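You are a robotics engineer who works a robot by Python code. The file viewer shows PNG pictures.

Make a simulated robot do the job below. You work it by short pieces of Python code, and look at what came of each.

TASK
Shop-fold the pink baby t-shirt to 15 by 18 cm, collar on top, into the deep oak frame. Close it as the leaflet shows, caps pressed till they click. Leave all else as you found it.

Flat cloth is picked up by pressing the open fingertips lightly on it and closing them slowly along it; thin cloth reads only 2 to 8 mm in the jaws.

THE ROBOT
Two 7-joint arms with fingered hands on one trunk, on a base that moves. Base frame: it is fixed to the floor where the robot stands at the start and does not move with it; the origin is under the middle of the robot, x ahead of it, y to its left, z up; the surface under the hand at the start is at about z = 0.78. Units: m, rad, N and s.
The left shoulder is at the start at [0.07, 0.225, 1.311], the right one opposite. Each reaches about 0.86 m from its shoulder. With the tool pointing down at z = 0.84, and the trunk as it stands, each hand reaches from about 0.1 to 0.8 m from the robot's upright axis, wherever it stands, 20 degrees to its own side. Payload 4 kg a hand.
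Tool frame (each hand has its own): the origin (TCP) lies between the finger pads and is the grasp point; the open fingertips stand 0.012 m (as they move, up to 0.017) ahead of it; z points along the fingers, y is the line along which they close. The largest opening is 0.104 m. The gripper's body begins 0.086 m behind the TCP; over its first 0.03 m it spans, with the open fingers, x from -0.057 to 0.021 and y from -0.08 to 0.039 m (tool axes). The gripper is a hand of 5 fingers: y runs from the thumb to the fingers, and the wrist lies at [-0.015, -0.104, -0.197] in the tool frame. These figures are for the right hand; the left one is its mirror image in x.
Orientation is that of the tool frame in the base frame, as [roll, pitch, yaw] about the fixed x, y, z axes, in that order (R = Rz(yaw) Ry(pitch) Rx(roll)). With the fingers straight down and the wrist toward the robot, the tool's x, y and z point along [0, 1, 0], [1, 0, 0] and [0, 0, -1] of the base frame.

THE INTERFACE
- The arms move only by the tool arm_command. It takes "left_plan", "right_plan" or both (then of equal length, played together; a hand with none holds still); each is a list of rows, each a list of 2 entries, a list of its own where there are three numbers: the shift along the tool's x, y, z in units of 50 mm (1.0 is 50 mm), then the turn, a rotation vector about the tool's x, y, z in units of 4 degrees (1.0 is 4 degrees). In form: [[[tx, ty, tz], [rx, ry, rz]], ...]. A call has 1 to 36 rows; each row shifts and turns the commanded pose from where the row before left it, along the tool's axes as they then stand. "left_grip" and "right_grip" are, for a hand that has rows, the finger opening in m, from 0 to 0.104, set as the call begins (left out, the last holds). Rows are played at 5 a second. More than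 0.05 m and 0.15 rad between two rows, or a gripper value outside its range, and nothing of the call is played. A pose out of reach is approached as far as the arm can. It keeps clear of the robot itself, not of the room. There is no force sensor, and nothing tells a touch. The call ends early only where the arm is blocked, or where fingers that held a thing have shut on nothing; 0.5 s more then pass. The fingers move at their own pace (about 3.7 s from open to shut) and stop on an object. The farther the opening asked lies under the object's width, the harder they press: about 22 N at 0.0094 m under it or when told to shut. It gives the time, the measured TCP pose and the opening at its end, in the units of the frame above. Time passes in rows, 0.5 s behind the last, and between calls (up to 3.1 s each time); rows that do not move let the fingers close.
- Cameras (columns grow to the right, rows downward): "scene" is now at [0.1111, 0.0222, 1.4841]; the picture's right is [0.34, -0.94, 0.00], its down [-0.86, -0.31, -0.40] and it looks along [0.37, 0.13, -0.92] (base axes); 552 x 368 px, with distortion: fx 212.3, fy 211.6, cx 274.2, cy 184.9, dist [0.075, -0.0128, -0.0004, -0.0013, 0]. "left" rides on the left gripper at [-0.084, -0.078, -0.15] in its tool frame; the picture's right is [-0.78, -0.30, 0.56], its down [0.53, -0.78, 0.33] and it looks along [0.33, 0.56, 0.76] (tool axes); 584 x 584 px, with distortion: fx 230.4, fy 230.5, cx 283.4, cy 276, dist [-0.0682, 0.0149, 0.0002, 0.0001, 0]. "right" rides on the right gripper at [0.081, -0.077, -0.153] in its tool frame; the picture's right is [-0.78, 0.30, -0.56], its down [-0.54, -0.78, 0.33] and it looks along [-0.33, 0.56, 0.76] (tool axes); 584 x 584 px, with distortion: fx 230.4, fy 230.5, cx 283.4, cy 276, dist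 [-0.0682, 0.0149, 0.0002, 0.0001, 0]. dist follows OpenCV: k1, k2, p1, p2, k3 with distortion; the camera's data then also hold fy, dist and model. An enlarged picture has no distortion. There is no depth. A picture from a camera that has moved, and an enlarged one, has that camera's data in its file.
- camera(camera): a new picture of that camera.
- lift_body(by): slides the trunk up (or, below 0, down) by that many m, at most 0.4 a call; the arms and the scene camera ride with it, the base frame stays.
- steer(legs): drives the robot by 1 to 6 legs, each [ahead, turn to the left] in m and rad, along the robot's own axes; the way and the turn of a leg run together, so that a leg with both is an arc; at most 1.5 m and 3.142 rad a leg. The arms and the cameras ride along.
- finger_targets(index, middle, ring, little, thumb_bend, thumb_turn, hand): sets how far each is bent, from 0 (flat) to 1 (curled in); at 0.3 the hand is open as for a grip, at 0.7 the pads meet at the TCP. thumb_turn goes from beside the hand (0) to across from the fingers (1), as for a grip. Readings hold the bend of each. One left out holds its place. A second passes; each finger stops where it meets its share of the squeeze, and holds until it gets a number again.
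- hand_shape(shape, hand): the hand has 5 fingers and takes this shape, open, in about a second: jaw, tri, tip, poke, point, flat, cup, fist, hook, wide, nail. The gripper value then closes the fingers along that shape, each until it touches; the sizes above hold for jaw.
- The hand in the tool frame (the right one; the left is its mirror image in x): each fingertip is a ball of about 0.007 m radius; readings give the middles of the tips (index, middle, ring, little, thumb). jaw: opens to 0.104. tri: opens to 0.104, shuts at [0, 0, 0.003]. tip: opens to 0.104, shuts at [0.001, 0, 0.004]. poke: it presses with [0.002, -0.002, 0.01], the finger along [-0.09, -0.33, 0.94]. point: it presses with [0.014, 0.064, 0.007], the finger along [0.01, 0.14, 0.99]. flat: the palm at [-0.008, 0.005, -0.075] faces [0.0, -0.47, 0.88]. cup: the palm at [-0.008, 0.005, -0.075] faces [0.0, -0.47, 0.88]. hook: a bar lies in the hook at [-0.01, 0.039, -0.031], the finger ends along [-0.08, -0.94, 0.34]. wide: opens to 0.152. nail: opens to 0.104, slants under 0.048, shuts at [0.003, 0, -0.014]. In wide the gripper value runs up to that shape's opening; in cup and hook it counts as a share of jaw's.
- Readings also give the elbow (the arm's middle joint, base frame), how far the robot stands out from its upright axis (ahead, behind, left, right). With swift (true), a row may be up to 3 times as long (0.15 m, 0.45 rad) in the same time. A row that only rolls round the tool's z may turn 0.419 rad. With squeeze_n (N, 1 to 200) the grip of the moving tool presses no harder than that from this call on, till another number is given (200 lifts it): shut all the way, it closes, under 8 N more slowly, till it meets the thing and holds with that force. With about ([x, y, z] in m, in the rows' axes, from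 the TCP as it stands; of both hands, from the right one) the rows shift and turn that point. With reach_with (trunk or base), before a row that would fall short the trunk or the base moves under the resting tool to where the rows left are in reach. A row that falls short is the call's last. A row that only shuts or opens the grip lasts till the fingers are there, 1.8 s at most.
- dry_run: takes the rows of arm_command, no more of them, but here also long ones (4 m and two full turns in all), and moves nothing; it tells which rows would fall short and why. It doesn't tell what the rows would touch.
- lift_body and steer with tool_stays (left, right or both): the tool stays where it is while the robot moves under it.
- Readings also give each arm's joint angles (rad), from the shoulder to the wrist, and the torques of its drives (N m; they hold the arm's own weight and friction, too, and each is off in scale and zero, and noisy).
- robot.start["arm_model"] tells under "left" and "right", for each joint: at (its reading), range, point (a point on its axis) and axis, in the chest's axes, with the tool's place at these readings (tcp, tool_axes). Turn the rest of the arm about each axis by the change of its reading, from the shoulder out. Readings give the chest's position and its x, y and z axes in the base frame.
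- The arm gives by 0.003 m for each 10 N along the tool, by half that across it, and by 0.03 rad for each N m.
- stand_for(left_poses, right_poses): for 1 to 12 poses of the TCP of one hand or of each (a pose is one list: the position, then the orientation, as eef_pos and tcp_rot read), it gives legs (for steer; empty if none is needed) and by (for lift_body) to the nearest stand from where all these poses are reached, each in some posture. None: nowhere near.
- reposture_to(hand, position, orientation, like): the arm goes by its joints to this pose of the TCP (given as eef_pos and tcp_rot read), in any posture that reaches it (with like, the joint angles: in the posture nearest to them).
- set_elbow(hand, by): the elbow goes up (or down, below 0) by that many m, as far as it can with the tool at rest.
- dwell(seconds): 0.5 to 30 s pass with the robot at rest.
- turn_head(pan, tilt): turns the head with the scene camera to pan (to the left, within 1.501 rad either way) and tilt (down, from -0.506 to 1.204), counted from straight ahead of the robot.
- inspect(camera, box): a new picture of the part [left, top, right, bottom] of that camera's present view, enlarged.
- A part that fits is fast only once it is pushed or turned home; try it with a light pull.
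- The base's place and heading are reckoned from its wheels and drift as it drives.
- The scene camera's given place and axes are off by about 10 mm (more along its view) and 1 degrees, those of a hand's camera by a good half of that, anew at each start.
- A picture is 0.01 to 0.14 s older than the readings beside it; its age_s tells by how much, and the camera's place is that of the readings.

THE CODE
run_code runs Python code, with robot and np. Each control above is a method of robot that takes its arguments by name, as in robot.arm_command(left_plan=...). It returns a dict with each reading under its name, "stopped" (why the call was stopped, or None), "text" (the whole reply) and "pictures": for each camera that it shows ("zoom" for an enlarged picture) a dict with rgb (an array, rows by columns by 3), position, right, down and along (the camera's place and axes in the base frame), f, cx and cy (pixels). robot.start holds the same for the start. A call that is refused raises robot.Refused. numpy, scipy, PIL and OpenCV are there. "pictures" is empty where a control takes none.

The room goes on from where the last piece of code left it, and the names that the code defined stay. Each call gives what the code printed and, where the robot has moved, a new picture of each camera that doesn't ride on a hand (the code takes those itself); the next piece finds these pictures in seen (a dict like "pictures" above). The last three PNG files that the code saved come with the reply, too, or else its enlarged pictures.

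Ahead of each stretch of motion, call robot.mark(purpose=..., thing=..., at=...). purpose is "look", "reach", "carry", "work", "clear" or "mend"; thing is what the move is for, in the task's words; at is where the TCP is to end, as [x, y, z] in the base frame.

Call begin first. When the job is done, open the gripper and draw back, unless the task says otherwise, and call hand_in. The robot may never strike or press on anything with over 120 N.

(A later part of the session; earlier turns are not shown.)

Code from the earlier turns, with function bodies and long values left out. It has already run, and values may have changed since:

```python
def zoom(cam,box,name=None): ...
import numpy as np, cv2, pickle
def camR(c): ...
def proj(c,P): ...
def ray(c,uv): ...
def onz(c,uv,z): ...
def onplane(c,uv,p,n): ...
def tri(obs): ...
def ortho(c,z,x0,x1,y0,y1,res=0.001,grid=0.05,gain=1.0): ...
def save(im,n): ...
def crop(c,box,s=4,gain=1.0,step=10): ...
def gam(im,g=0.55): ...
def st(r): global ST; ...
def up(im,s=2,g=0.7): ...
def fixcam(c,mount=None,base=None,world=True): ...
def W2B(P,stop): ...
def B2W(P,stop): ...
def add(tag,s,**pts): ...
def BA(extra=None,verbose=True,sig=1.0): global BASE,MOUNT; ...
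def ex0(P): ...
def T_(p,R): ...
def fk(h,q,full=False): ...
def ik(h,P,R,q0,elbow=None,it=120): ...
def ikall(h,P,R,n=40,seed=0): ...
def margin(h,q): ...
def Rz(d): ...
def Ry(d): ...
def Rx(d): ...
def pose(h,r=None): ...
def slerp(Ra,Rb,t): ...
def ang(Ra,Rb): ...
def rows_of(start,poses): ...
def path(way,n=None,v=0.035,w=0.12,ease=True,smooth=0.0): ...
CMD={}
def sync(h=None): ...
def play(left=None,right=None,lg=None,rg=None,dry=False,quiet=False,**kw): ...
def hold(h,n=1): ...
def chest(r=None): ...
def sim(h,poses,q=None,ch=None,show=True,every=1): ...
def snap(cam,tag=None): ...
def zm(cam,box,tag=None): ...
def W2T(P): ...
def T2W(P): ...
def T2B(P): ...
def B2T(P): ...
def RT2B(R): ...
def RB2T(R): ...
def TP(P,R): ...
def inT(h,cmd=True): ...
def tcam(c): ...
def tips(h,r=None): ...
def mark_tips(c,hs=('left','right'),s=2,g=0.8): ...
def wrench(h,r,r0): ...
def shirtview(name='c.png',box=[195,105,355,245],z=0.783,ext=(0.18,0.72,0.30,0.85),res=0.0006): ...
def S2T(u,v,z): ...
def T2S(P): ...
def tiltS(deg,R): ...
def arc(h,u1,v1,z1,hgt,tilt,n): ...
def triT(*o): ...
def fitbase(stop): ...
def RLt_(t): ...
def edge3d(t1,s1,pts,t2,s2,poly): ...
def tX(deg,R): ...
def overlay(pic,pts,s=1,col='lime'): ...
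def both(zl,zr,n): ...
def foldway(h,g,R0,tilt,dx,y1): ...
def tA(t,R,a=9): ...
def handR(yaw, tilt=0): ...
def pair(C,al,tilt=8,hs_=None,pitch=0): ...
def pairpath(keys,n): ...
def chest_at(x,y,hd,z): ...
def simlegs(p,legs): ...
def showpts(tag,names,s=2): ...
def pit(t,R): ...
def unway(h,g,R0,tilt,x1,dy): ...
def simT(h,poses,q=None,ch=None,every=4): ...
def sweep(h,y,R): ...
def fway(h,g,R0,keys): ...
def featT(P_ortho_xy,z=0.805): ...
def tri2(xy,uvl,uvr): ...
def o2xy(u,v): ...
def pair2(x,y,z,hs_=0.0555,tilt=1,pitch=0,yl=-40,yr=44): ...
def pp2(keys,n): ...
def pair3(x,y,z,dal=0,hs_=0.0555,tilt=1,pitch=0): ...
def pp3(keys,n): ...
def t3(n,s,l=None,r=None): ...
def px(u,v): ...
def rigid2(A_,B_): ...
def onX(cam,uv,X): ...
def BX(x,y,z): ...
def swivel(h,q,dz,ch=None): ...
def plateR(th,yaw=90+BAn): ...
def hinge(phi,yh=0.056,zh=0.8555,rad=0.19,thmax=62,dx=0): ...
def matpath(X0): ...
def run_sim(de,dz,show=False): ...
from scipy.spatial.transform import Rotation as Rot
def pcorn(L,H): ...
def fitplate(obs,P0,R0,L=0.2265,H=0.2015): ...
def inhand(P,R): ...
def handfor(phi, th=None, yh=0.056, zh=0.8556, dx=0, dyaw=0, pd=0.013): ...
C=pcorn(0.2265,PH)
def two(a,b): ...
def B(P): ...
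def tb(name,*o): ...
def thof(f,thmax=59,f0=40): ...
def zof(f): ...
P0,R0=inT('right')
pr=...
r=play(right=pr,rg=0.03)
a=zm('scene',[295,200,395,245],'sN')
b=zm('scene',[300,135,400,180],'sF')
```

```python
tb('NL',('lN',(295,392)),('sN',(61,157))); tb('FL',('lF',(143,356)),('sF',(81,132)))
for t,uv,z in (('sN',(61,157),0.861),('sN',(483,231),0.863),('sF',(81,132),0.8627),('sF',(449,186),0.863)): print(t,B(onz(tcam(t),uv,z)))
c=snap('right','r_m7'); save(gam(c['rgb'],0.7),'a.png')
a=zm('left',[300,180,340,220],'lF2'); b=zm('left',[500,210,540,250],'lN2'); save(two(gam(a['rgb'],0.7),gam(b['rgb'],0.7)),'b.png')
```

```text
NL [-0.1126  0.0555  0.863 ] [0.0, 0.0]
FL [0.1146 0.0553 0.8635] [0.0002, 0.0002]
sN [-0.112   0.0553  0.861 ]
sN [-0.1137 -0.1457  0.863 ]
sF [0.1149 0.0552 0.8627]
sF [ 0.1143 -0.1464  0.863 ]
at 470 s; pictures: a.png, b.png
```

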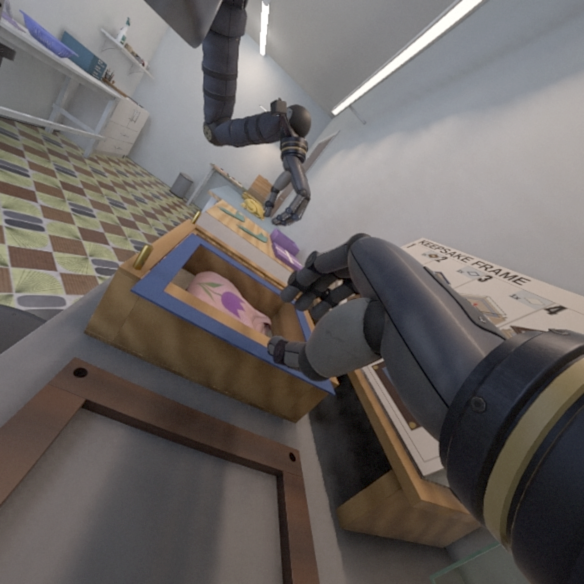

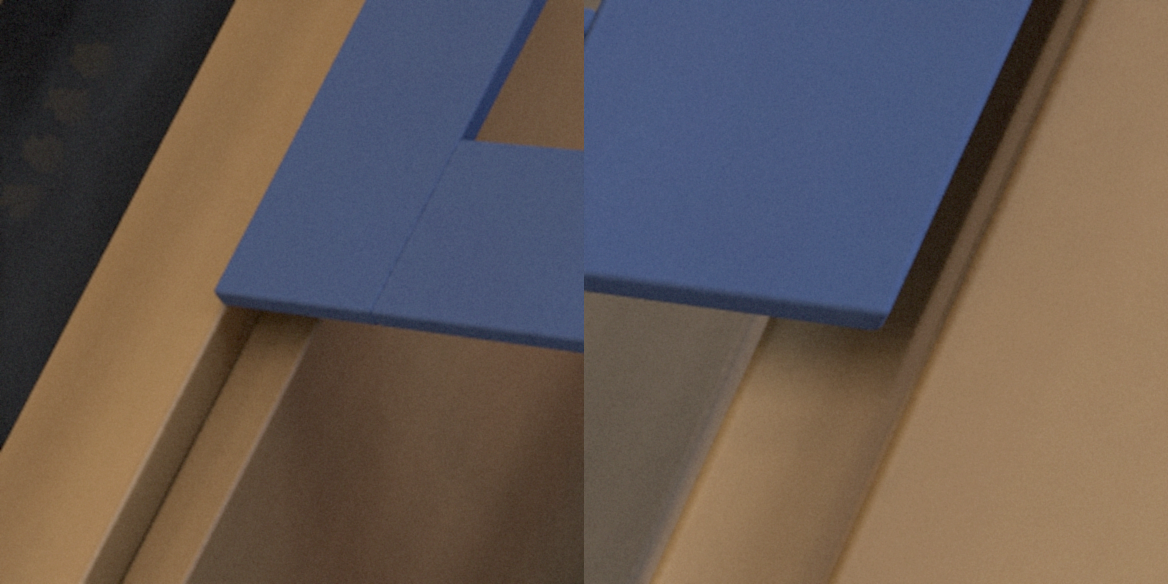

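```python
Rp=plateR(12); tipo=np.array([-0.012,0.0217,0.0035])
def tippose(x,y,z,R=Rp,o=tipo): return TP(BX(x,y,z)-R@o,R)
pp=path([CMD['right'],tippose(0,-0.05,0.925,plateR(22)),tippose(0,0.003,0.885),tippose(0,0.008,0.858)],n=10,smooth=0.3)
pq=path([pp[-1],tippose(0,0.02,0.857),tippose(-0.0015,0.04,0.857),tippose(-0.0016,0.062,0.857)],n=10)
simT('right',pp+pq)
r=play(right=pp+pq)
print(r['stopped'],np.round(r['right_joint angles'],2),B2T(np.array(r['right_elbow'])))
a=zm('left',[450,190,570,310],'lN'); b=zm('left',[270,170,370,270],'lF'); save(two(gam(a['rgb'],0.7),gam(b['rgb'],0.7)),'a.png')
a=zm('scene',[280,200,380,245],'sN'); b=zm('scene',[285,135,385,180],'sF'); save(np.vstack([gam(b['rgb'],0.7),gam(a['rgb'],0.7)]),'b.png')
c=snap('right','r_m8'); save(gam(c['rgb'],0.7),'c.png')
```

```text
r 0 e0.000 [-0.29  0.77  0.22  1.64  2.12 -1.5  -1.64] elb [ 0.068 -0.175  1.051] wr [ 0.376 -0.171  1.01 ]
r 4 e0.000 [-0.25  0.81  0.02  1.93  1.78 -1.23 -1.34] elb [ 0.08  -0.178  1.054] wr [ 0.369 -0.065  1.045]
r 8 e0.000 [-0.09  0.75 -0.27  1.99  1.41 -1.14 -1.08] elb [ 0.111 -0.154  1.033] wr [0.366 0.023 1.034]
r 12 e0.000 [-0.06  0.71 -0.31  1.98  1.36 -1.13 -1.06] elb [ 0.114 -0.144  1.025] wr [0.366 0.039 1.027]
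r 16 e0.000 [-0.02  0.66 -0.37  1.98  1.29 -1.14 -0.99] elb [ 0.121 -0.128  1.013] wr [0.364 0.066 1.027]
r 19 e0.000 [-0.    0.63 -0.39  1.98  1.25 -1.14 -0.97] elb [ 0.125 -0.119  1.008] wr [0.364 0.078 1.027]
right at [0.3444 0.2558 0.8559] err [ 1.0265 -0.0194 -0.0118] rot [ 0.01  0.   -0.3 ] grip 0.0286
None [-0.01  0.62 -0.38  1.98  1.25 -1.15 -0.97] [ 0.1239 -0.1165  1.007 ]
at 474 s; pictures: scene, a.png, b.png, c.png
```

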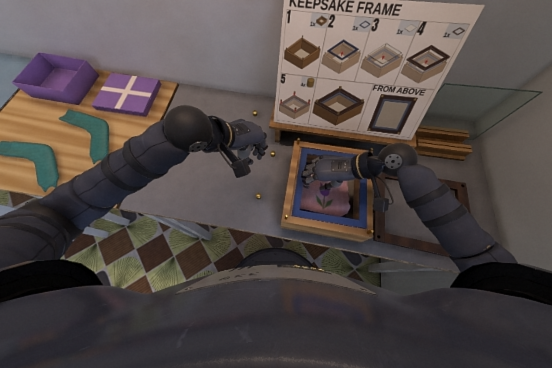

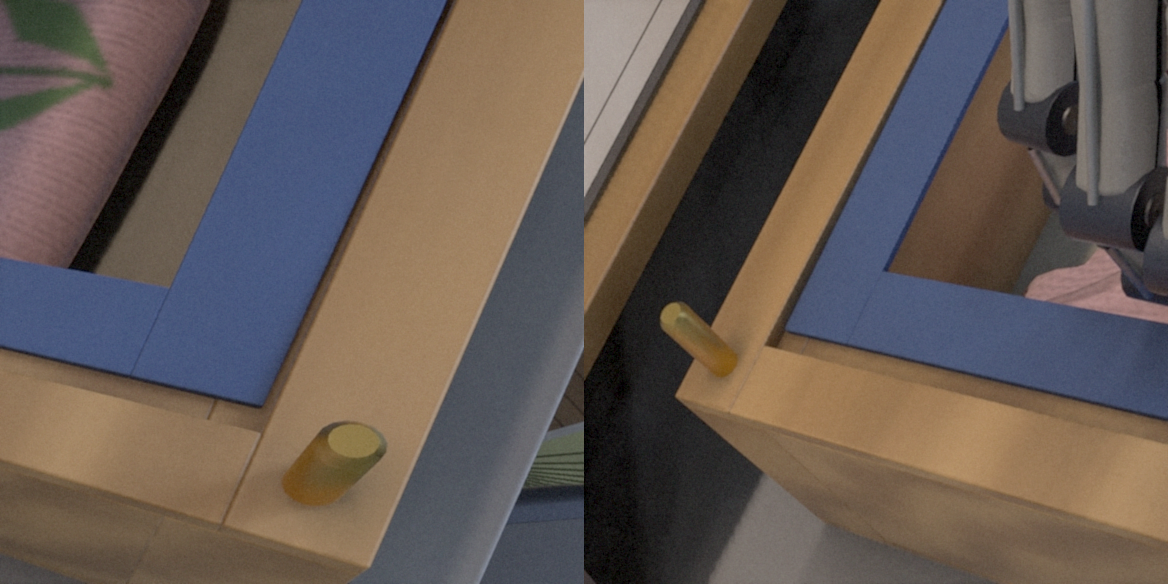

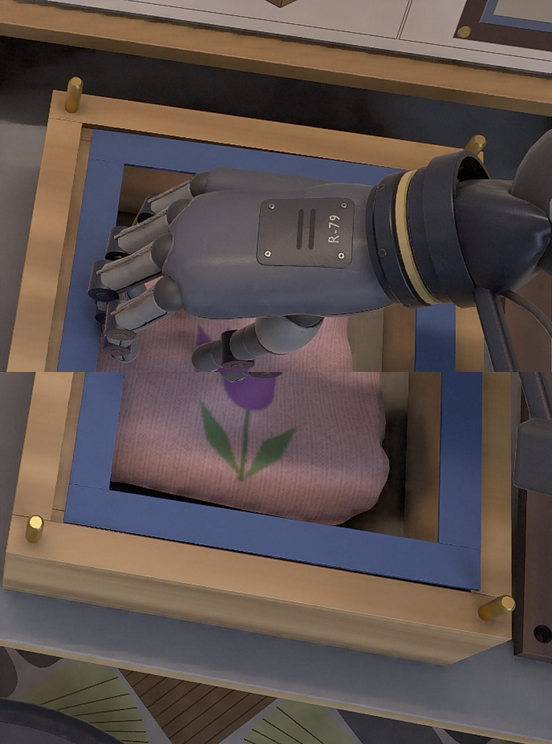

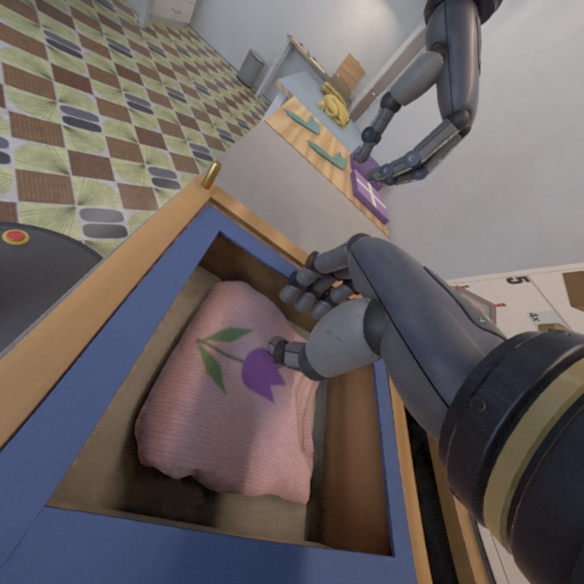

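```python
tb('NL',('lN',(262,403)),('sN',(64,521-372))); tb('FL',('lF',(785-584,329)),('sF',(93,131)))
tb('rebNL',('lN',(262,431)),('sN',(47,518-372))) 
for t,uv,z in (('lN',(262,431),0.8605),('lF',(765-584,345),0.8605),('sN',(479,591-372),0.8627),('sN',(472,597-372),0.8605)): print(t,B(onz(tcam(t),uv,z)))
```

```text
NL [-0.1138  0.0947  0.8574] [0.0001, 0.0001]
FL [0.1133 0.095  0.8577] [0.0008, 0.0008]
rebNL [-0.1154  0.103   0.8644] [0.0005, 0.0005]
lN [-0.1152  0.1012  0.8605]
lF [0.1152 0.1016 0.8605]
sN [-0.1151 -0.1062  0.8627]
sN [-0.118  -0.1037  0.8605]
at 474 s; pictures: none, as the robot has not moved
```

```python
pq=path([CMD['right'],tippose(-0.0016,0.0673,0.857)],n=4)
r=play(right=pq)
a=zm('left',[450,190,570,310],'lN'); b=zm('left',[270,170,370,270],'lF'); save(two(gam(a['rgb'],0.7),gam(b['rgb'],0.7)),'a.png')
a=zm('scene',[280,200,380,245],'sN'); b=zm('scene',[335,205,385,238],'sF'); save(np.vstack([gam(b['rgb'],0.7),gam(a['rgb'],0.7)]),'b.png')
c=snap('left','l_m9'); save(gam(c['rgb'],0.7),'c.png')
```

```text
right at [0.344  0.2615 0.8551] err [ 1.1174  0.4033 -0.8118] rot [-0.11 -0.01 -0.3 ] grip 0.0292
at 476 s; pictures: scene, a.png, b.png, c.png
```

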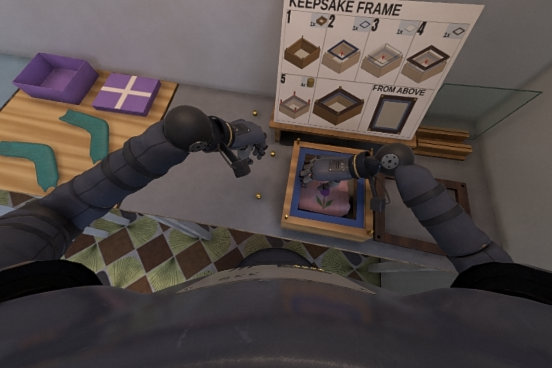

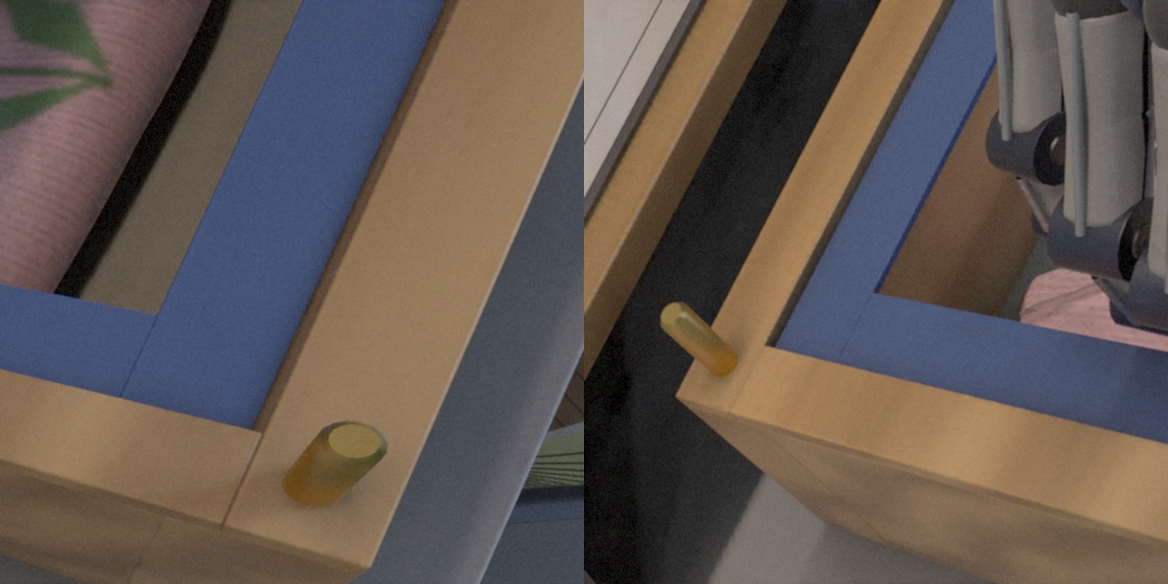

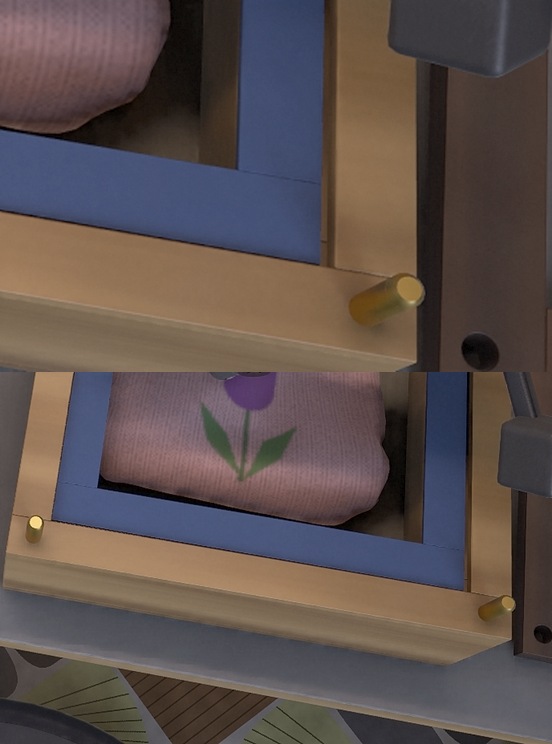

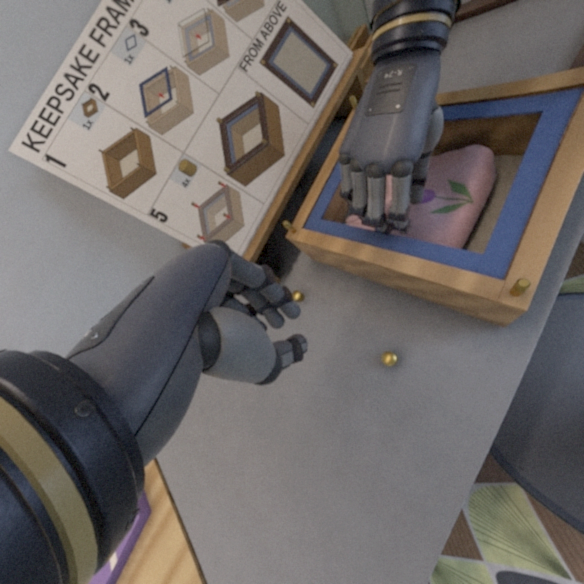

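```python
GX=0.6513; Rg=handR(7.5,0)
robot.mark(purpose='reach',thing='glass pane',at=list(T2W(np.array([GX,-0.1835,0.981]))))
pa=path([CMD['right'],tippose(0,0.05,0.862),tippose(0,0.03,0.91),TP(np.array([0.43,0.02,1.0]),handR(65,0)),TP(np.array([0.55,-0.15,1.04]),handR(20,0)),TP(np.array([GX-0.01,-0.1835,1.035]),Rg),TP(np.array([GX,-0.1835,1.016]),Rg)],n=24,smooth=0.3)
simT('right',pa,every=3)
print([B2T(p[0]).round(3).tolist() for p in pa])
play(right=pa,dry=True)
```

```text
r 0 e0.000 [-0.01  0.63 -0.37  1.99  1.26 -1.15 -0.97] elb [ 0.124 -0.121  1.009] wr [0.365 0.073 1.031]
r 3 e0.000 [-0.03  0.77 -0.23  2.1   1.35 -1.21 -0.85] elb [ 0.127 -0.157  1.038] wr [0.37  0.029 1.088]
r 6 e0.000 [-0.07  0.89 -0.04  2.11  1.41 -1.23 -0.71] elb [ 0.126 -0.189  1.072] wr [ 0.382 -0.024  1.133]
r 9 e0.000 [-0.11  0.96  0.13  2.04  1.43 -1.23 -0.59] elb [ 0.122 -0.206  1.093] wr [ 0.396 -0.077  1.161]
r 12 e0.000 [-0.05  1.02  0.19  1.92  1.4  -1.24 -0.49] elb [ 0.134 -0.214  1.108] wr [ 0.42  -0.117  1.185]
r 15 e0.000 [ 0.04  1.09  0.19  1.78  1.35 -1.26 -0.36] elb [ 0.152 -0.222  1.131] wr [ 0.444 -0.158  1.215]
r 18 e0.000 [ 0.23  1.11  0.08  1.58  1.24 -1.25 -0.22] elb [ 0.179 -0.22   1.143] wr [ 0.476 -0.193  1.229]
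r 21 e0.000 [ 0.59  1.02 -0.14  1.28  1.06 -1.24 -0.16] elb [ 0.236 -0.192  1.144] wr [ 0.535 -0.211  1.228]
r 23 e0.000 [ 0.64  0.97 -0.18  1.19  1.02 -1.21 -0.19] elb [ 0.249 -0.182  1.14 ] wr [ 0.55  -0.212  1.213]
[[0.349, 0.216, 0.86], [0.35, 0.205, 0.878], [0.355, 0.187, 0.897], [0.364, 0.167, 0.912], [0.374, 0.145, 0.925], [0.384, 0.122, 0.938], [0.396, 0.1, 0.948], [0.409, 0.079, 0.957], [0.422, 0.057, 0.965], [0.436, 0.037, 0.972], [0.453, 0.018, 0.978], [0.468, -0.0, 0.982], [0.479, -0.019, 0.993], [0.492, -0.041, 1.002], [0.505, -0.062, 1.011], [0.52, -0.083, 1.018], [0.535, -0.104, 1.024], [0.551, -0.123, 1.028], [0.569, -0.142, 1.032], [0.588, -0.159, 1.034], [0.611, -0.172, 1.034], [0.636, -0.181, 1.031], [0.648, -0.184, 1.022], [0.651, -0.184, 1.016]]
every row is in reach
right fingertips at the last pose, as now bent (base frame): [[0.7, -0.111, 1.012], [0.703, -0.128, 1.012], [0.707, -0.144, 1.015], [0.712, -0.159, 1.028], [0.657, -0.127, 1.013]]
at 476 s; pictures: scene
```

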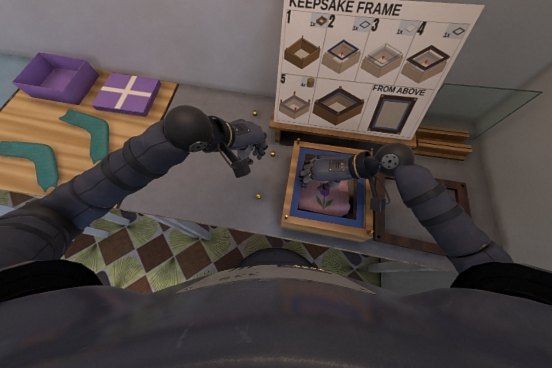

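```python
r=play(right=pa,rg=0.024)
print(r['stopped'],np.round(r['right_joint angles'],2),B2T(np.array(r['right_elbow'])))
c=snap('right','r_g1'); save(gam(c['rgb'],0.7),'a.png')
c=zm('right',[100,200,400,500],'r_g1z'); save(gam(c['rgb'],0.7),'b.png')
c=zm('scene',[270,125,450,245],'s_g1'); save(gam(c['rgb'],0.7),'c.png')
```

```text
right at [ 0.6794 -0.1219  1.0151] err [-0.8389 -0.7423 -0.9   ] rot [-0.24  0.28 -0.47] grip 0.0232
None [ 0.64  0.97 -0.18  1.2   1.01 -1.22 -0.18] [ 0.2487 -0.1815  1.14  ]
at 481 s; pictures: scene, a.png, b.png, c.png
```

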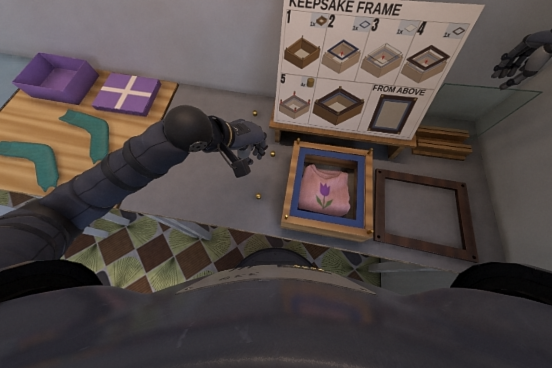

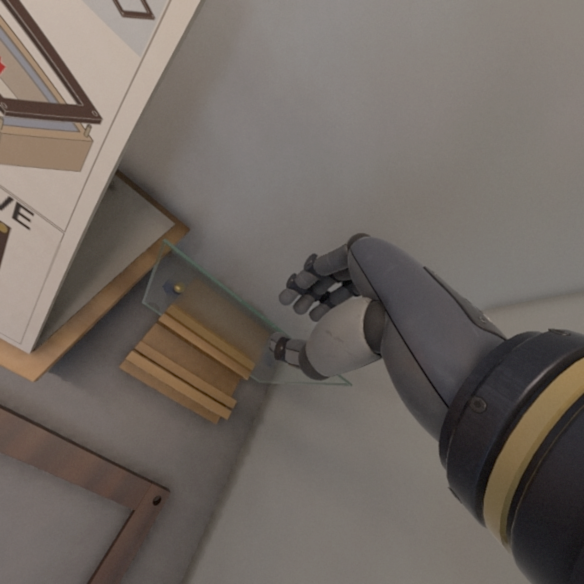

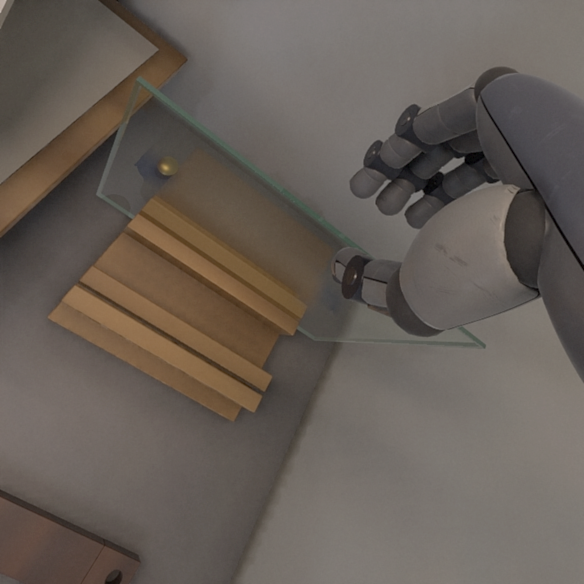

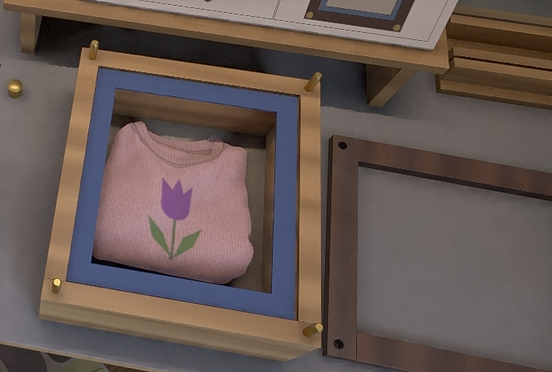

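```python
print(onz(tcam('r_g1z'),(139,79),0.9897),onz(tcam('r_g1z'),(485,347),0.9897))
p,Rt=inT('right',False)
P,R=fitplate([('r_g1z','TL',(139,79)),('r_g1z','TR',(485,347)),('r_g1z','BL',(96,194)),('r_g1z','BR',(313,340))],p,Rt)
print(p)
```

```text
[ 0.651  -0.0707  0.9897] [ 0.6504 -0.2969  0.9897]
res mm [0.2 0.2 0.2 0.2]
{'TL': array([ 0.6509, -0.0708,  0.9904]), 'TR': array([ 0.6504, -0.2973,  0.9891]), 'BL': array([ 0.6471, -0.0697,  0.7889]), 'BR': array([ 0.6466, -0.2962,  0.7877])}
[ 0.6504 -0.1842  1.0151]
at 481 s; pictures: none, as the robot has not moved
```

```python
G=TP(np.array([GX,-0.183,0.981]),Rg)
r=play(right=path([CMD['right'],G],n=4),rg=0.018)
r=play(right=hold('right',4),rg=0.0,squeeze_n=20); r0=r
print(r['stopped'],r['right_gripper_width'],np.round(r['right_fingertips'],4))
c=zm('right',[200,200,420,420],'r_g2z'); save(gam(c['rgb'],0.7),'a.png')
robot.mark(purpose='carry',thing='glass pane',at=list(T2W(BX(0,-0.134,0.868))))
r=play(right=path([CMD['right'],TP(np.array([GX,-0.183,1.04]),Rg)],n=8))
print(r['stopped'],r['right_gripper_width'],np.round(r['right_fingertips'],4),wrench('right',r,r0))
c=zm('right',[100,170,400,470],'r_g3z'); save(gam(c['rgb'],0.7),'b.png')
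c=zm('scene',[402,40,552,140],'s_g3z'); save(gam(c['rgb'],0.7),'c.png')
```

```text
right at [ 0.679  -0.1222  0.9798] err [-1.1957 -1.5404 -1.2   ] rot [-0.24  0.28 -0.35] grip 0.0168
right at [ 0.6794 -0.1213  0.9796] err [-0.7957 -0.6404 -1.4   ] rot [-0.18  0.29 -0.24] grip 0.0
None 0.0 [[ 0.0055  0.0062  0.0044]
 [-0.01    0.0046  0.0033]
 [-0.0267  0.002   0.0002]
 [-0.0435  0.0029 -0.0115]
 [-0.0006 -0.0076  0.0023]]
right at [ 0.6792 -0.121   1.0392] err [-0.9957 -0.3404 -0.8   ] rot [-0.24  0.28 -0.35] grip 0.0
None 0.0 [[ 0.0055  0.0062  0.0044]
 [-0.0108  0.005   0.0033]
 [-0.0268  0.0028 -0.0012]
 [-0.0435  0.0029 -0.0115]
 [-0.0006 -0.0076  0.0023]] [-1.7078 -0.5192  0.8749]
at 487 s; pictures: scene, a.png, b.png, c.png
```

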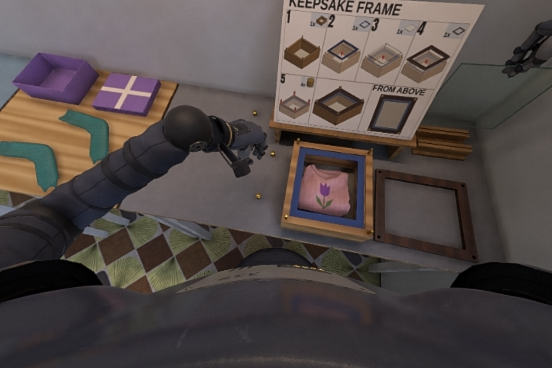

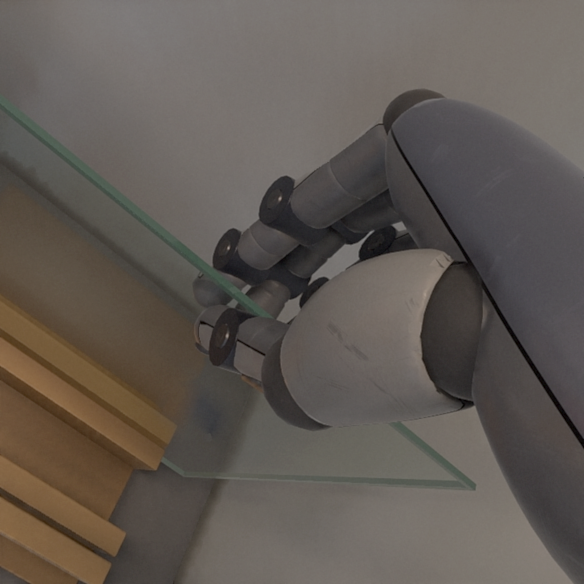

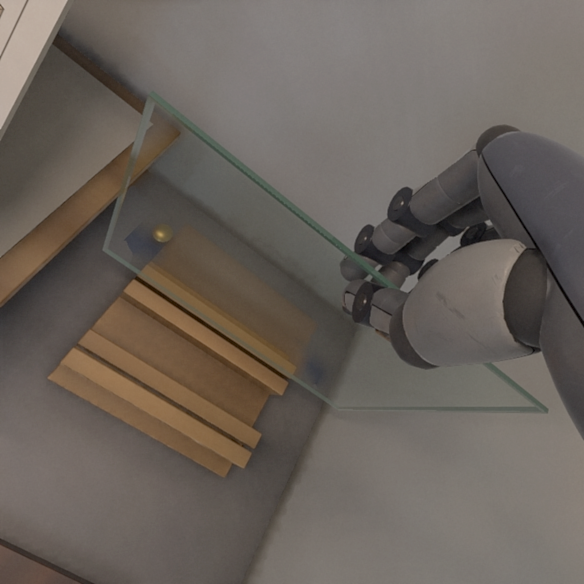

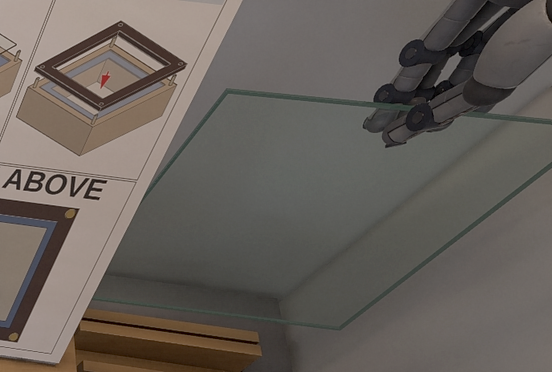

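```python
p,Rt=inT('right',False)
obs=[('r_g3z','TL',(151,94)),('r_g3z','TR',(548,411)),('r_g3z','BL',(103,250)),('r_g3z','BR',(337,411)),('s_g3z','TL',(226,89)),('s_g3z','BR',(341,329))]
P,R=fitplate(obs[:4],p,Rt); inhand(P,R)
P,R=fitplate(obs,p,Rt); MO,MR=inhand(P,R)
h0=handfor(15,th=18,yh=0.058,zh=0.8582+0.02); h1=handfor(10,yh=0.035,zh=0.905)
p2=path([CMD['right'],TP(np.array([0.60,-0.183,1.075]),handR(9,0)),TP(np.array([0.52,-0.178,1.095]),handR(16,0)),TP(np.array([0.425,-0.08,1.105]),handR(62,0)),TP(np.array([0.375,0.07,1.10]),Rz(6)@plateR(5)),h1,h0],n=34,smooth=0.3)
qs=simT('right',p2+[handfor(f,thof(f)) for f in np.linspace(25,88,14)],every=4)
for i,(P,R) in enumerate(p2):
    Pt,Rt=B2T(P),RB2T(R)
    if i%2==0 or i==len(p2)-1: print(i,{k:(Pt+Rt@(MO+MR@C[k])).round(3).tolist() for k in('BL','BR','TL')})
play(right=p2,dry=True)
```

```text
res mm [0.4 0.6 0.4 0.6]
{'TL': array([ 0.6527, -0.0686,  1.0457]), 'TR': array([ 0.6495, -0.295 ,  1.0526]), 'BL': array([ 0.6448, -0.0747,  0.8444]), 'BR': array([ 0.6415, -0.301 ,  0.8514])}
in hand: origin [ 0.0013  0.0009 -0.01  ] rotvec deg [ 2.04 -1.4   7.99]
res mm [0.8 0.1 0.2 1.3 0.3 1.3]
{'TL': array([ 0.6524, -0.068 ,  1.046 ]), 'TR': array([ 0.6494, -0.2944,  1.0536]), 'BL': array([ 0.645 , -0.0746,  0.8447]), 'BR': array([ 0.642 , -0.301 ,  0.8523])}
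in hand: origin [ 0.002   0.0008 -0.0106] rotvec deg [ 1.91 -1.57  7.94]
r 0 e0.000 [ 0.65  1.   -0.16  1.25  1.03 -1.28 -0.16] elb [ 0.247 -0.189  1.149] wr [ 0.542 -0.212  1.242]
r 4 e0.000 [ 0.29  1.18  0.11  1.55  1.24 -1.31 -0.12] elb [ 0.182 -0.23   1.167] wr [ 0.474 -0.216  1.274]
r 8 e0.000 [ 0.04  1.18  0.37  1.7   1.4  -1.38 -0.3 ] elb [ 0.153 -0.237  1.162] wr [ 0.437 -0.211  1.284]
r 12 e0.000 [-0.01  1.14  0.43  1.82  1.53 -1.47 -0.46] elb [ 0.145 -0.233  1.148] wr [ 0.42  -0.188  1.286]
r 16 e0.000 [-0.02  1.1   0.44  1.95  1.64 -1.53 -0.54] elb [ 0.143 -0.229  1.138] wr [ 0.404 -0.155  1.288]
r 20 e0.000 [-0.    1.07  0.4   2.05  1.74 -1.56 -0.63] elb [ 0.144 -0.223  1.128] wr [ 0.394 -0.122  1.284]
r 24 e0.000 [ 0.14  1.07  0.18  2.13  1.83 -1.55 -0.7 ] elb [ 0.167 -0.218  1.129] wr [ 0.396 -0.071  1.28 ]
r 28 e0.000 [ 0.37  0.95 -0.11  2.18  1.82 -1.53 -0.7 ] elb [ 0.209 -0.186  1.107] wr [ 0.401 -0.001  1.267]
r 32 e0.000 [ 0.31  0.82 -0.18  2.18  1.75 -1.41 -0.75] elb [ 0.204 -0.158  1.069] wr [0.4  0.03 1.22]
r 36 e0.000 [-0.1   0.78  0.11  1.96  2.04 -1.41 -1.31] elb [ 0.113 -0.167  1.045] wr [ 0.4  -0.07  1.11]
r 40 e0.000 [-0.17  0.69  0.18  1.69  2.18 -1.58 -1.61] elb [ 0.091 -0.152  1.028] wr [ 0.401 -0.13   1.026]
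r 44 e0.000 [-0.11  0.63  0.14  1.37  2.22 -1.75 -1.85] elb [ 0.101 -0.132  1.014] wr [ 0.401 -0.164  0.94 ]
r 47 e0.000 [ 0.    0.57  0.08  1.05  2.2  -1.9  -2.04] elb [ 0.127 -0.111  1.003] wr [ 0.401 -0.174  0.87 ]
0 {'BL': [0.639, -0.074, 0.851], 'BR': [0.638, -0.3, 0.858], 'TL': [0.645, -0.068, 1.052]}
2 {'BL': [0.602, -0.073, 0.871], 'BR': [0.607, -0.3, 0.878], 'TL': [0.608, -0.067, 1.072]}
4 {'BL': [0.556, -0.07, 0.883], 'BR': [0.577, -0.295, 0.89], 'TL': [0.562, -0.063, 1.084]}
6 {'BL': [0.517, -0.06, 0.889], 'BR': [0.564, -0.281, 0.896], 'TL': [0.522, -0.052, 1.09]}
8 {'BL': [0.481, -0.049, 0.893], 'BR': [0.557, -0.262, 0.9], 'TL': [0.485, -0.041, 1.094]}
10 {'BL': [0.449, -0.034, 0.896], 'BR': [0.553, -0.234, 0.902], 'TL': [0.451, -0.026, 1.097]}
12 {'BL': [0.419, -0.014, 0.898], 'BR': [0.551, -0.198, 0.902], 'TL': [0.42, -0.008, 1.099]}
14 {'BL': [0.393, 0.008, 0.9], 'BR': [0.547, -0.159, 0.903], 'TL': [0.392, 0.01, 1.101]}
16 {'BL': [0.367, 0.026, 0.904], 'BR': [0.537, -0.123, 0.906], 'TL': [0.365, 0.026, 1.106]}
18 {'BL': [0.344, 0.045, 0.904], 'BR': [0.53, -0.084, 0.904], 'TL': [0.34, 0.039, 1.105]}
20 {'BL': [0.319, 0.059, 0.905], 'BR': [0.52, -0.046, 0.905], 'TL': [0.315, 0.05, 1.107]}
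22 {'BL': [0.298, 0.074, 0.906], 'BR': [0.511, -0.003, 0.906], 'TL': [0.293, 0.063, 1.107]}
24 {'BL': [0.28, 0.096, 0.905], 'BR': [0.501, 0.047, 0.906], 'TL': [0.276, 0.08, 1.106]}
26 {'BL': [0.266, 0.126, 0.903], 'BR': [0.492, 0.103, 0.905], 'TL': [0.263, 0.104, 1.104]}
28 {'BL': [0.256, 0.163, 0.901], 'BR': [0.482, 0.159, 0.903], 'TL': [0.254, 0.134, 1.101]}
30 {'BL': [0.25, 0.211, 0.898], 'BR': [0.477, 0.212, 0.898], 'TL': [0.25, 0.171, 1.096]}
32 {'BL': [0.248, 0.244, 0.884], 'BR': [0.475, 0.245, 0.884], 'TL': [0.249, 0.185, 1.077]}
33 {'BL': [0.248, 0.248, 0.881], 'BR': [0.475, 0.249, 0.881], 'TL': [0.249, 0.186, 1.073]}
every row is in reach
right fingertips at the last pose, as now bent (base frame): [[0.355, 0.232, 1.059], [0.372, 0.234, 1.061], [0.388, 0.234, 1.064], [0.404, 0.235, 1.075], [0.364, 0.22, 1.058]]
at 487 s; pictures: scene
```

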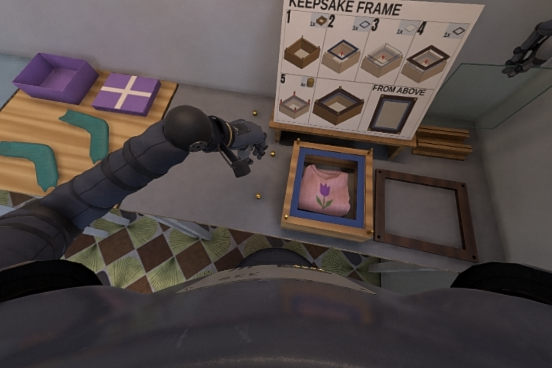

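```python
r=play(right=p2)
print(r['stopped'],np.round(r['right_joint angles'],2),B2T(np.array(r['right_elbow'])))
a=zm('right',[105,250,195,340],'rN'); b=zm('right',[225,330,315,420],'rF'); save(two(gam(a['rgb'],0.7),gam(b['rgb'],0.7)),'a.png')
a=zm('left',[465,185,584,304],'lN'); b=zm('left',[270,155,370,255],'lF'); save(two(gam(a['rgb'],0.7),gam(b['rgb'],0.7)),'b.png')
a=zm('scene',[278,190,338,230],'sN'); b=zm('scene',[285,128,345,168],'sF'); save(two(gam(a['rgb'],0.7),gam(b['rgb'],0.7)),'c.png')
c=snap('right','r_g4')
```

```text
right at [0.3617 0.2268 1.0623] err [ 0.1151  1.2031 -0.1329] rot [-0.24 -0.12 -0.24] grip 0.0
None [ 0.28  0.8  -0.16  2.18  1.73 -1.41 -0.77] [ 0.198  -0.1531  1.062 ]
at 494 s; pictures: scene, a.png, b.png, c.png
```

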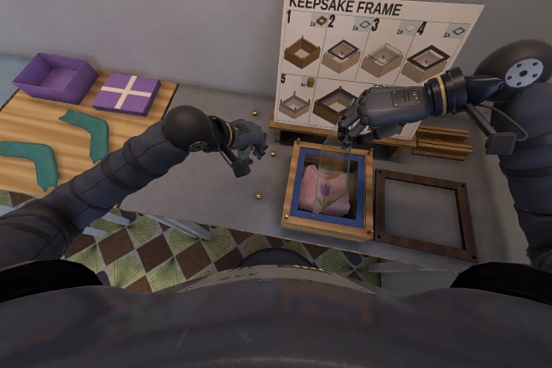

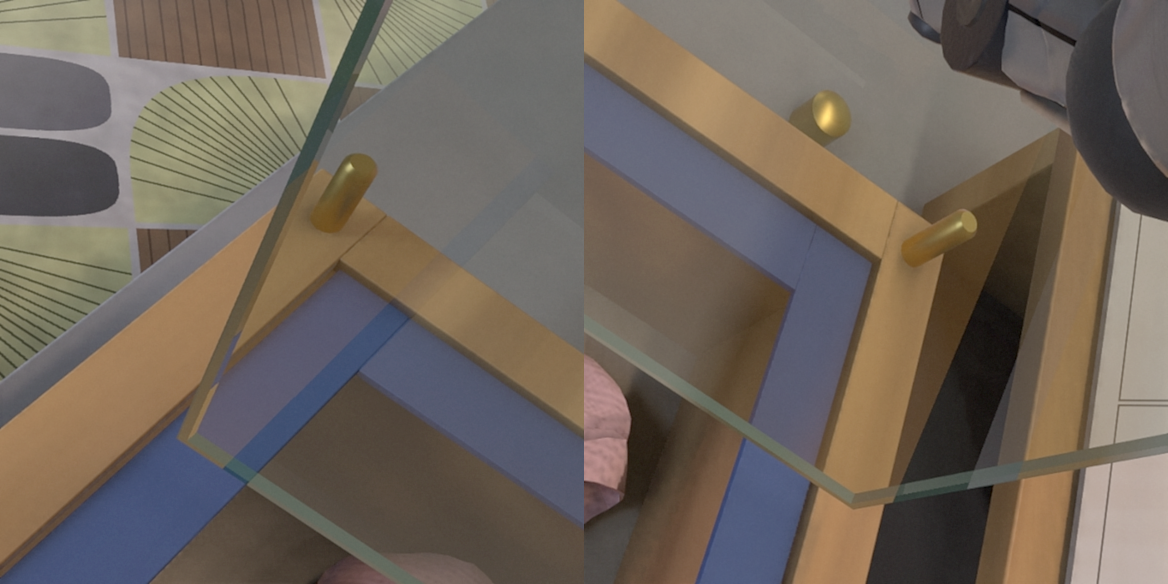

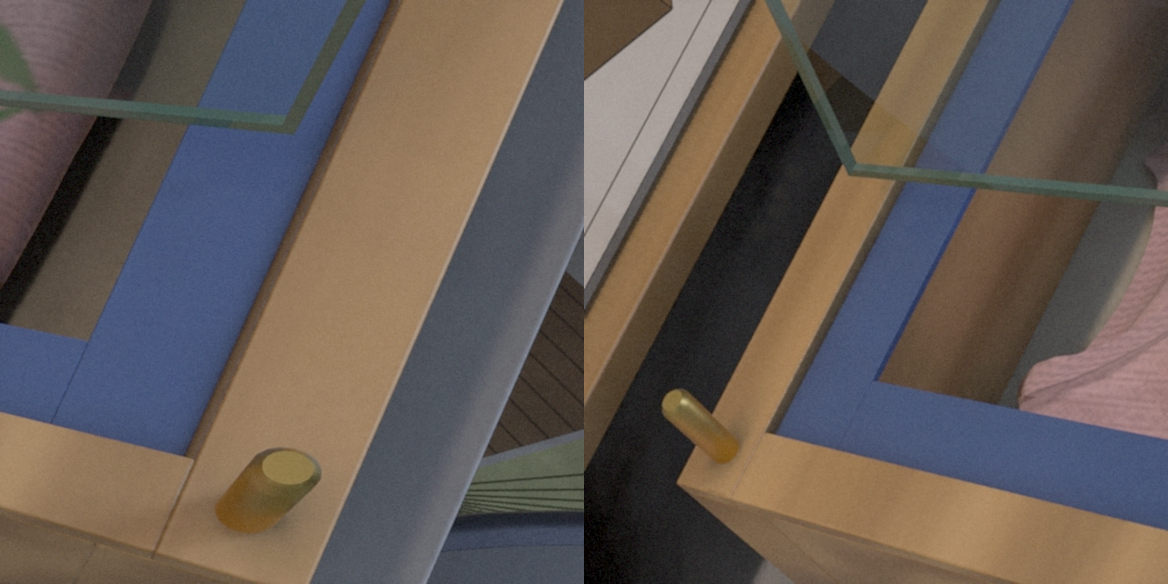

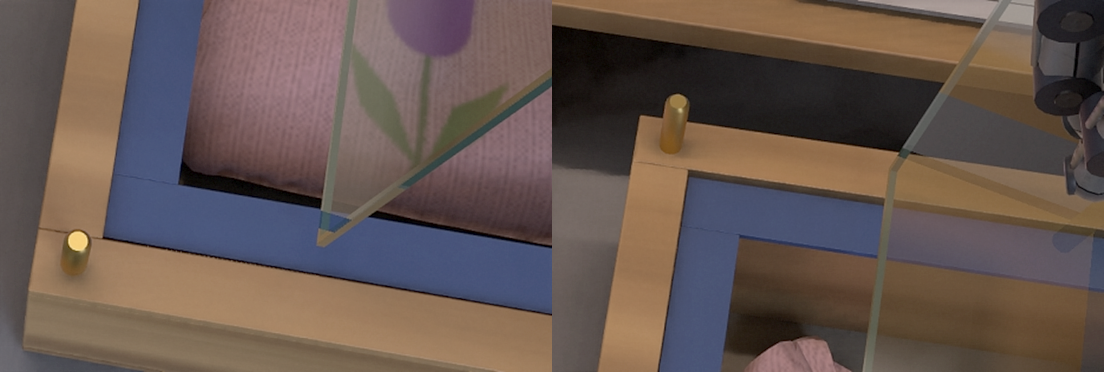

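```python
bl=tb('BL ls',('lN',(292,132)),('sN',(316,244))); tb('BL lr',('lN',(292,132)),('rN',(178,438)));tb('BL sr',('sN',(316,244)),('rN',(178,438)))
br=tb('BR ls',('lF',(264,175)),('sF',(338,168))); tb('BR lr',('lF',(264,175)),('rF',(269,507)));tb('BR sr',('sF',(338,168)),('rF',(269,507)))
tb('rebNL lr',('lN',(191,459)),('rN',(340,261))); tb('rebNL sr',('sN',(104,236)),('rN',(340,261)))
tb('rebFL lr',('lF',(182,433)),('rF',(880-584,260))); tb('rebFL sr',('sF',(135,169)),('rF',(880-584,260)))
a=zm('right',[130,190,230,290],'rN2'); b=zm('right',[320,330,420,430],'rF2'); save(two(gam(a['rgb'],0.7),gam(b['rgb'],0.7)),'a.png')
c=zm('scene',[300,90,420,230],'sT'); save(gam(c['rgb'],0.7),'b.png')
```

```text
BL ls [-0.1089  0.0394  0.8707] [0.0004, 0.0004]
BL lr [-0.1091  0.0405  0.8729] [0.0005, 0.0005]
BL sr [-0.1098  0.04    0.8733] [0.0003, 0.0003]
BR ls [0.1196 0.0349 0.8721] [0.0003, 0.0003]
BR lr [0.1173 0.0368 0.8748] [0.0001, 0.0001]
BR sr [0.1158 0.0355 0.8771] [0.0, 0.0]
rebNL lr [-0.115   0.1031  0.8645] [0.0003, 0.0003]
rebNL sr [-0.1157  0.1015  0.8661] [0.0007, 0.0007]
rebFL lr [0.1121 0.1033 0.8641] [0.0004, 0.0004]
rebFL sr [0.1113 0.1021 0.8661] [0.0, 0.0]
at 494 s; pictures: a.png, b.png
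```

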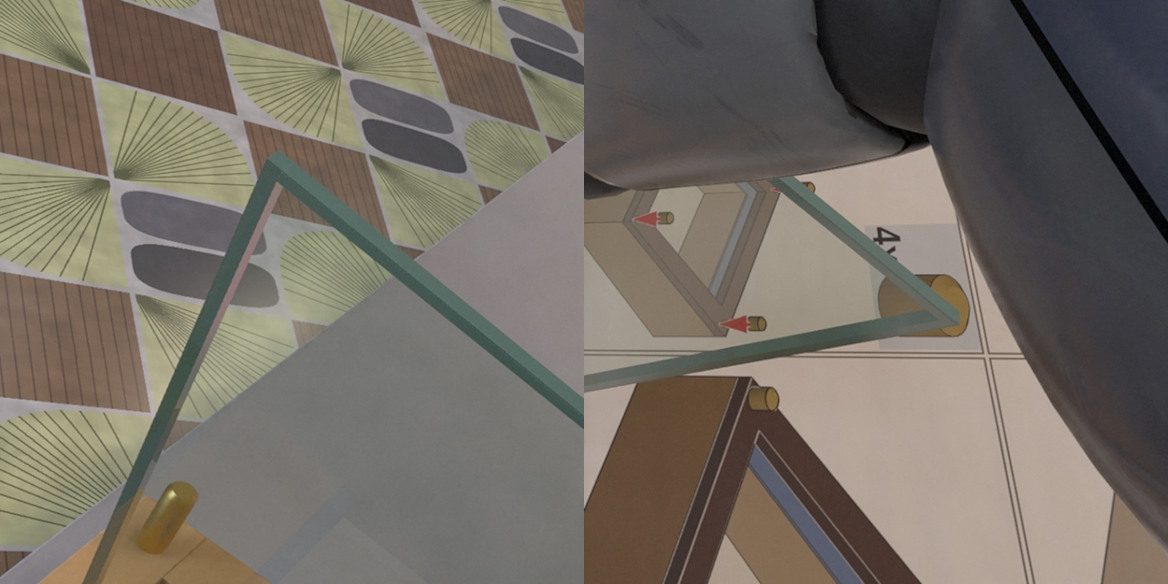

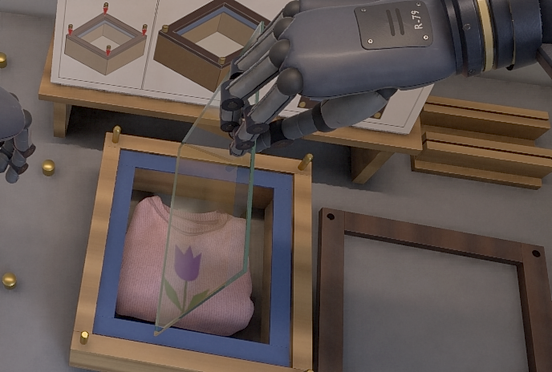

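```python
p,Rt=inT('right',False)
obs=[('lN','BL',(290,128)),('sN','BL',(320,244)),('rN','BL',(181,435)),('lF','BR',(266,171)),('sF','BR',(342,168)),('rF','BR',(270,501)),('rN2','TL',(272,157)),('rF2','TR',(375,317)),('sT','TL',(248,270)),('sT','TR',(262,22))]
P,R=fitplate(obs,p,Rt); o,Rr=inhand(P,R)
print({k:B(P+R@v) for k,v in C.items()}); print(np.degrees(Rot.from_matrix(plateR(0).T@R).as_euler('xyz')))
P2,R2=fitplate([o_ for o_ in obs if o_[0][0]=='r'],p,Rt); inhand(P2,R2)
print({k:B(P2+R2@v) for k,v in C.items()})
tb('TL',('rN2',(272,157)),('sT',(248,270))); tb('TR',('rF2',(375,317)),('sT',(262,22))); print(B(p))
```

```text
res mm [1.9 0.8 1.1 0.4 2.1 1.2 1.1 1.9 1.7 1.5]
{'TL': array([0.2498, 0.1893, 1.073 ]), 'TR': array([0.4762, 0.1873, 1.0753]), 'BL': array([0.252 , 0.2201, 0.8739]), 'BR': array([0.4785, 0.2181, 0.8762])}
in hand: origin [ 0.0011  0.0019 -0.0119] rotvec deg [10.89 -1.56  8.53]
{'TL': array([-0.1123,  0.0088,  1.073 ]), 'TR': array([0.1142, 0.0054, 1.0753]), 'BL': array([-0.1098,  0.0396,  0.8739]), 'BR': array([0.1166, 0.0362, 0.8762])}
[-8.7917 -0.5719  0.8604]
res mm [0. 0. 0. 0.]
{'TL': array([0.2499, 0.1917, 1.072 ]), 'TR': array([0.4764, 0.1897, 1.0743]), 'BL': array([0.2522, 0.2219, 0.8728]), 'BR': array([0.4787, 0.2198, 0.8751])}
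in hand: origin [ 0.0006  0.0038 -0.0102] rotvec deg [11.08 -1.58  8.55]
{'TL': array([-0.1121,  0.0112,  1.072 ]), 'TR': array([0.1143, 0.0078, 1.0743]), 'BL': array([-0.1096,  0.0414,  0.8728]), 'BR': array([0.1169, 0.0379, 0.8751])}
TL [-0.1117  0.0077  1.0743] [0.0007, 0.0007]
TR [0.1112 0.0055 1.0761] [0.0, 0.0]
[0.002  0.0095 1.0623]
at 494 s; pictures: none, as the robot has not moved
```

```python
o2,Rr2=inhand(P2,R2)
pdg=0.014
pinT=o2+Rr2@np.array([0,0,pdg]); MR=Rr2@Rx(-9.2); MO=pinT-MR@np.array([0,0,pdg]); print(pinT,np.degrees(Rot.from_matrix(MR).as_rotvec()))
ZG=0.8597; DXG=-0.0017
hA=handfor(15,th=29,yh=0.060,zh=ZG+0.008,dx=DXG,pd=pdg)
print(B(B2T(hA[0])))
r=play(right=path([CMD['right'],hA],n=7))
def corn_views():
    a=zm('left',[465,185,584,304],'lN'); b=zm('left',[270,155,370,255],'lF'); save(two(gam(a['rgb'],0.7),gam(b['rgb'],0.7)),'b.png')
    a=zm('scene',[278,190,338,230],'sN'); b=zm('scene',[285,128,345,168],'sF'); save(two(gam(a['rgb'],0.7),gam(b['rgb'],0.7)),'c.png')
a=zm('right',[90,270,180,360],'rN'); b=zm('right',[215,345,305,435],'rF'); save(two(gam(a['rgb'],0.7),gam(b['rgb'],0.7)),'a.png')
corn_views()
```

```text
in hand: origin [ 0.0006  0.0038 -0.0102] rotvec deg [11.08 -1.58  8.55]
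[0.0005 0.0011 0.0035] [ 1.8968 -2.2547  8.3792]
[-0.0009  0.0088  1.0513]
right at [0.3596 0.2269 1.0509] err [ 0.7343  1.0247 -0.4145] rot [ 0.01  0.23 -0.49] grip 0.0
at 496 s; pictures: scene, a.png, b.png, c.png
```

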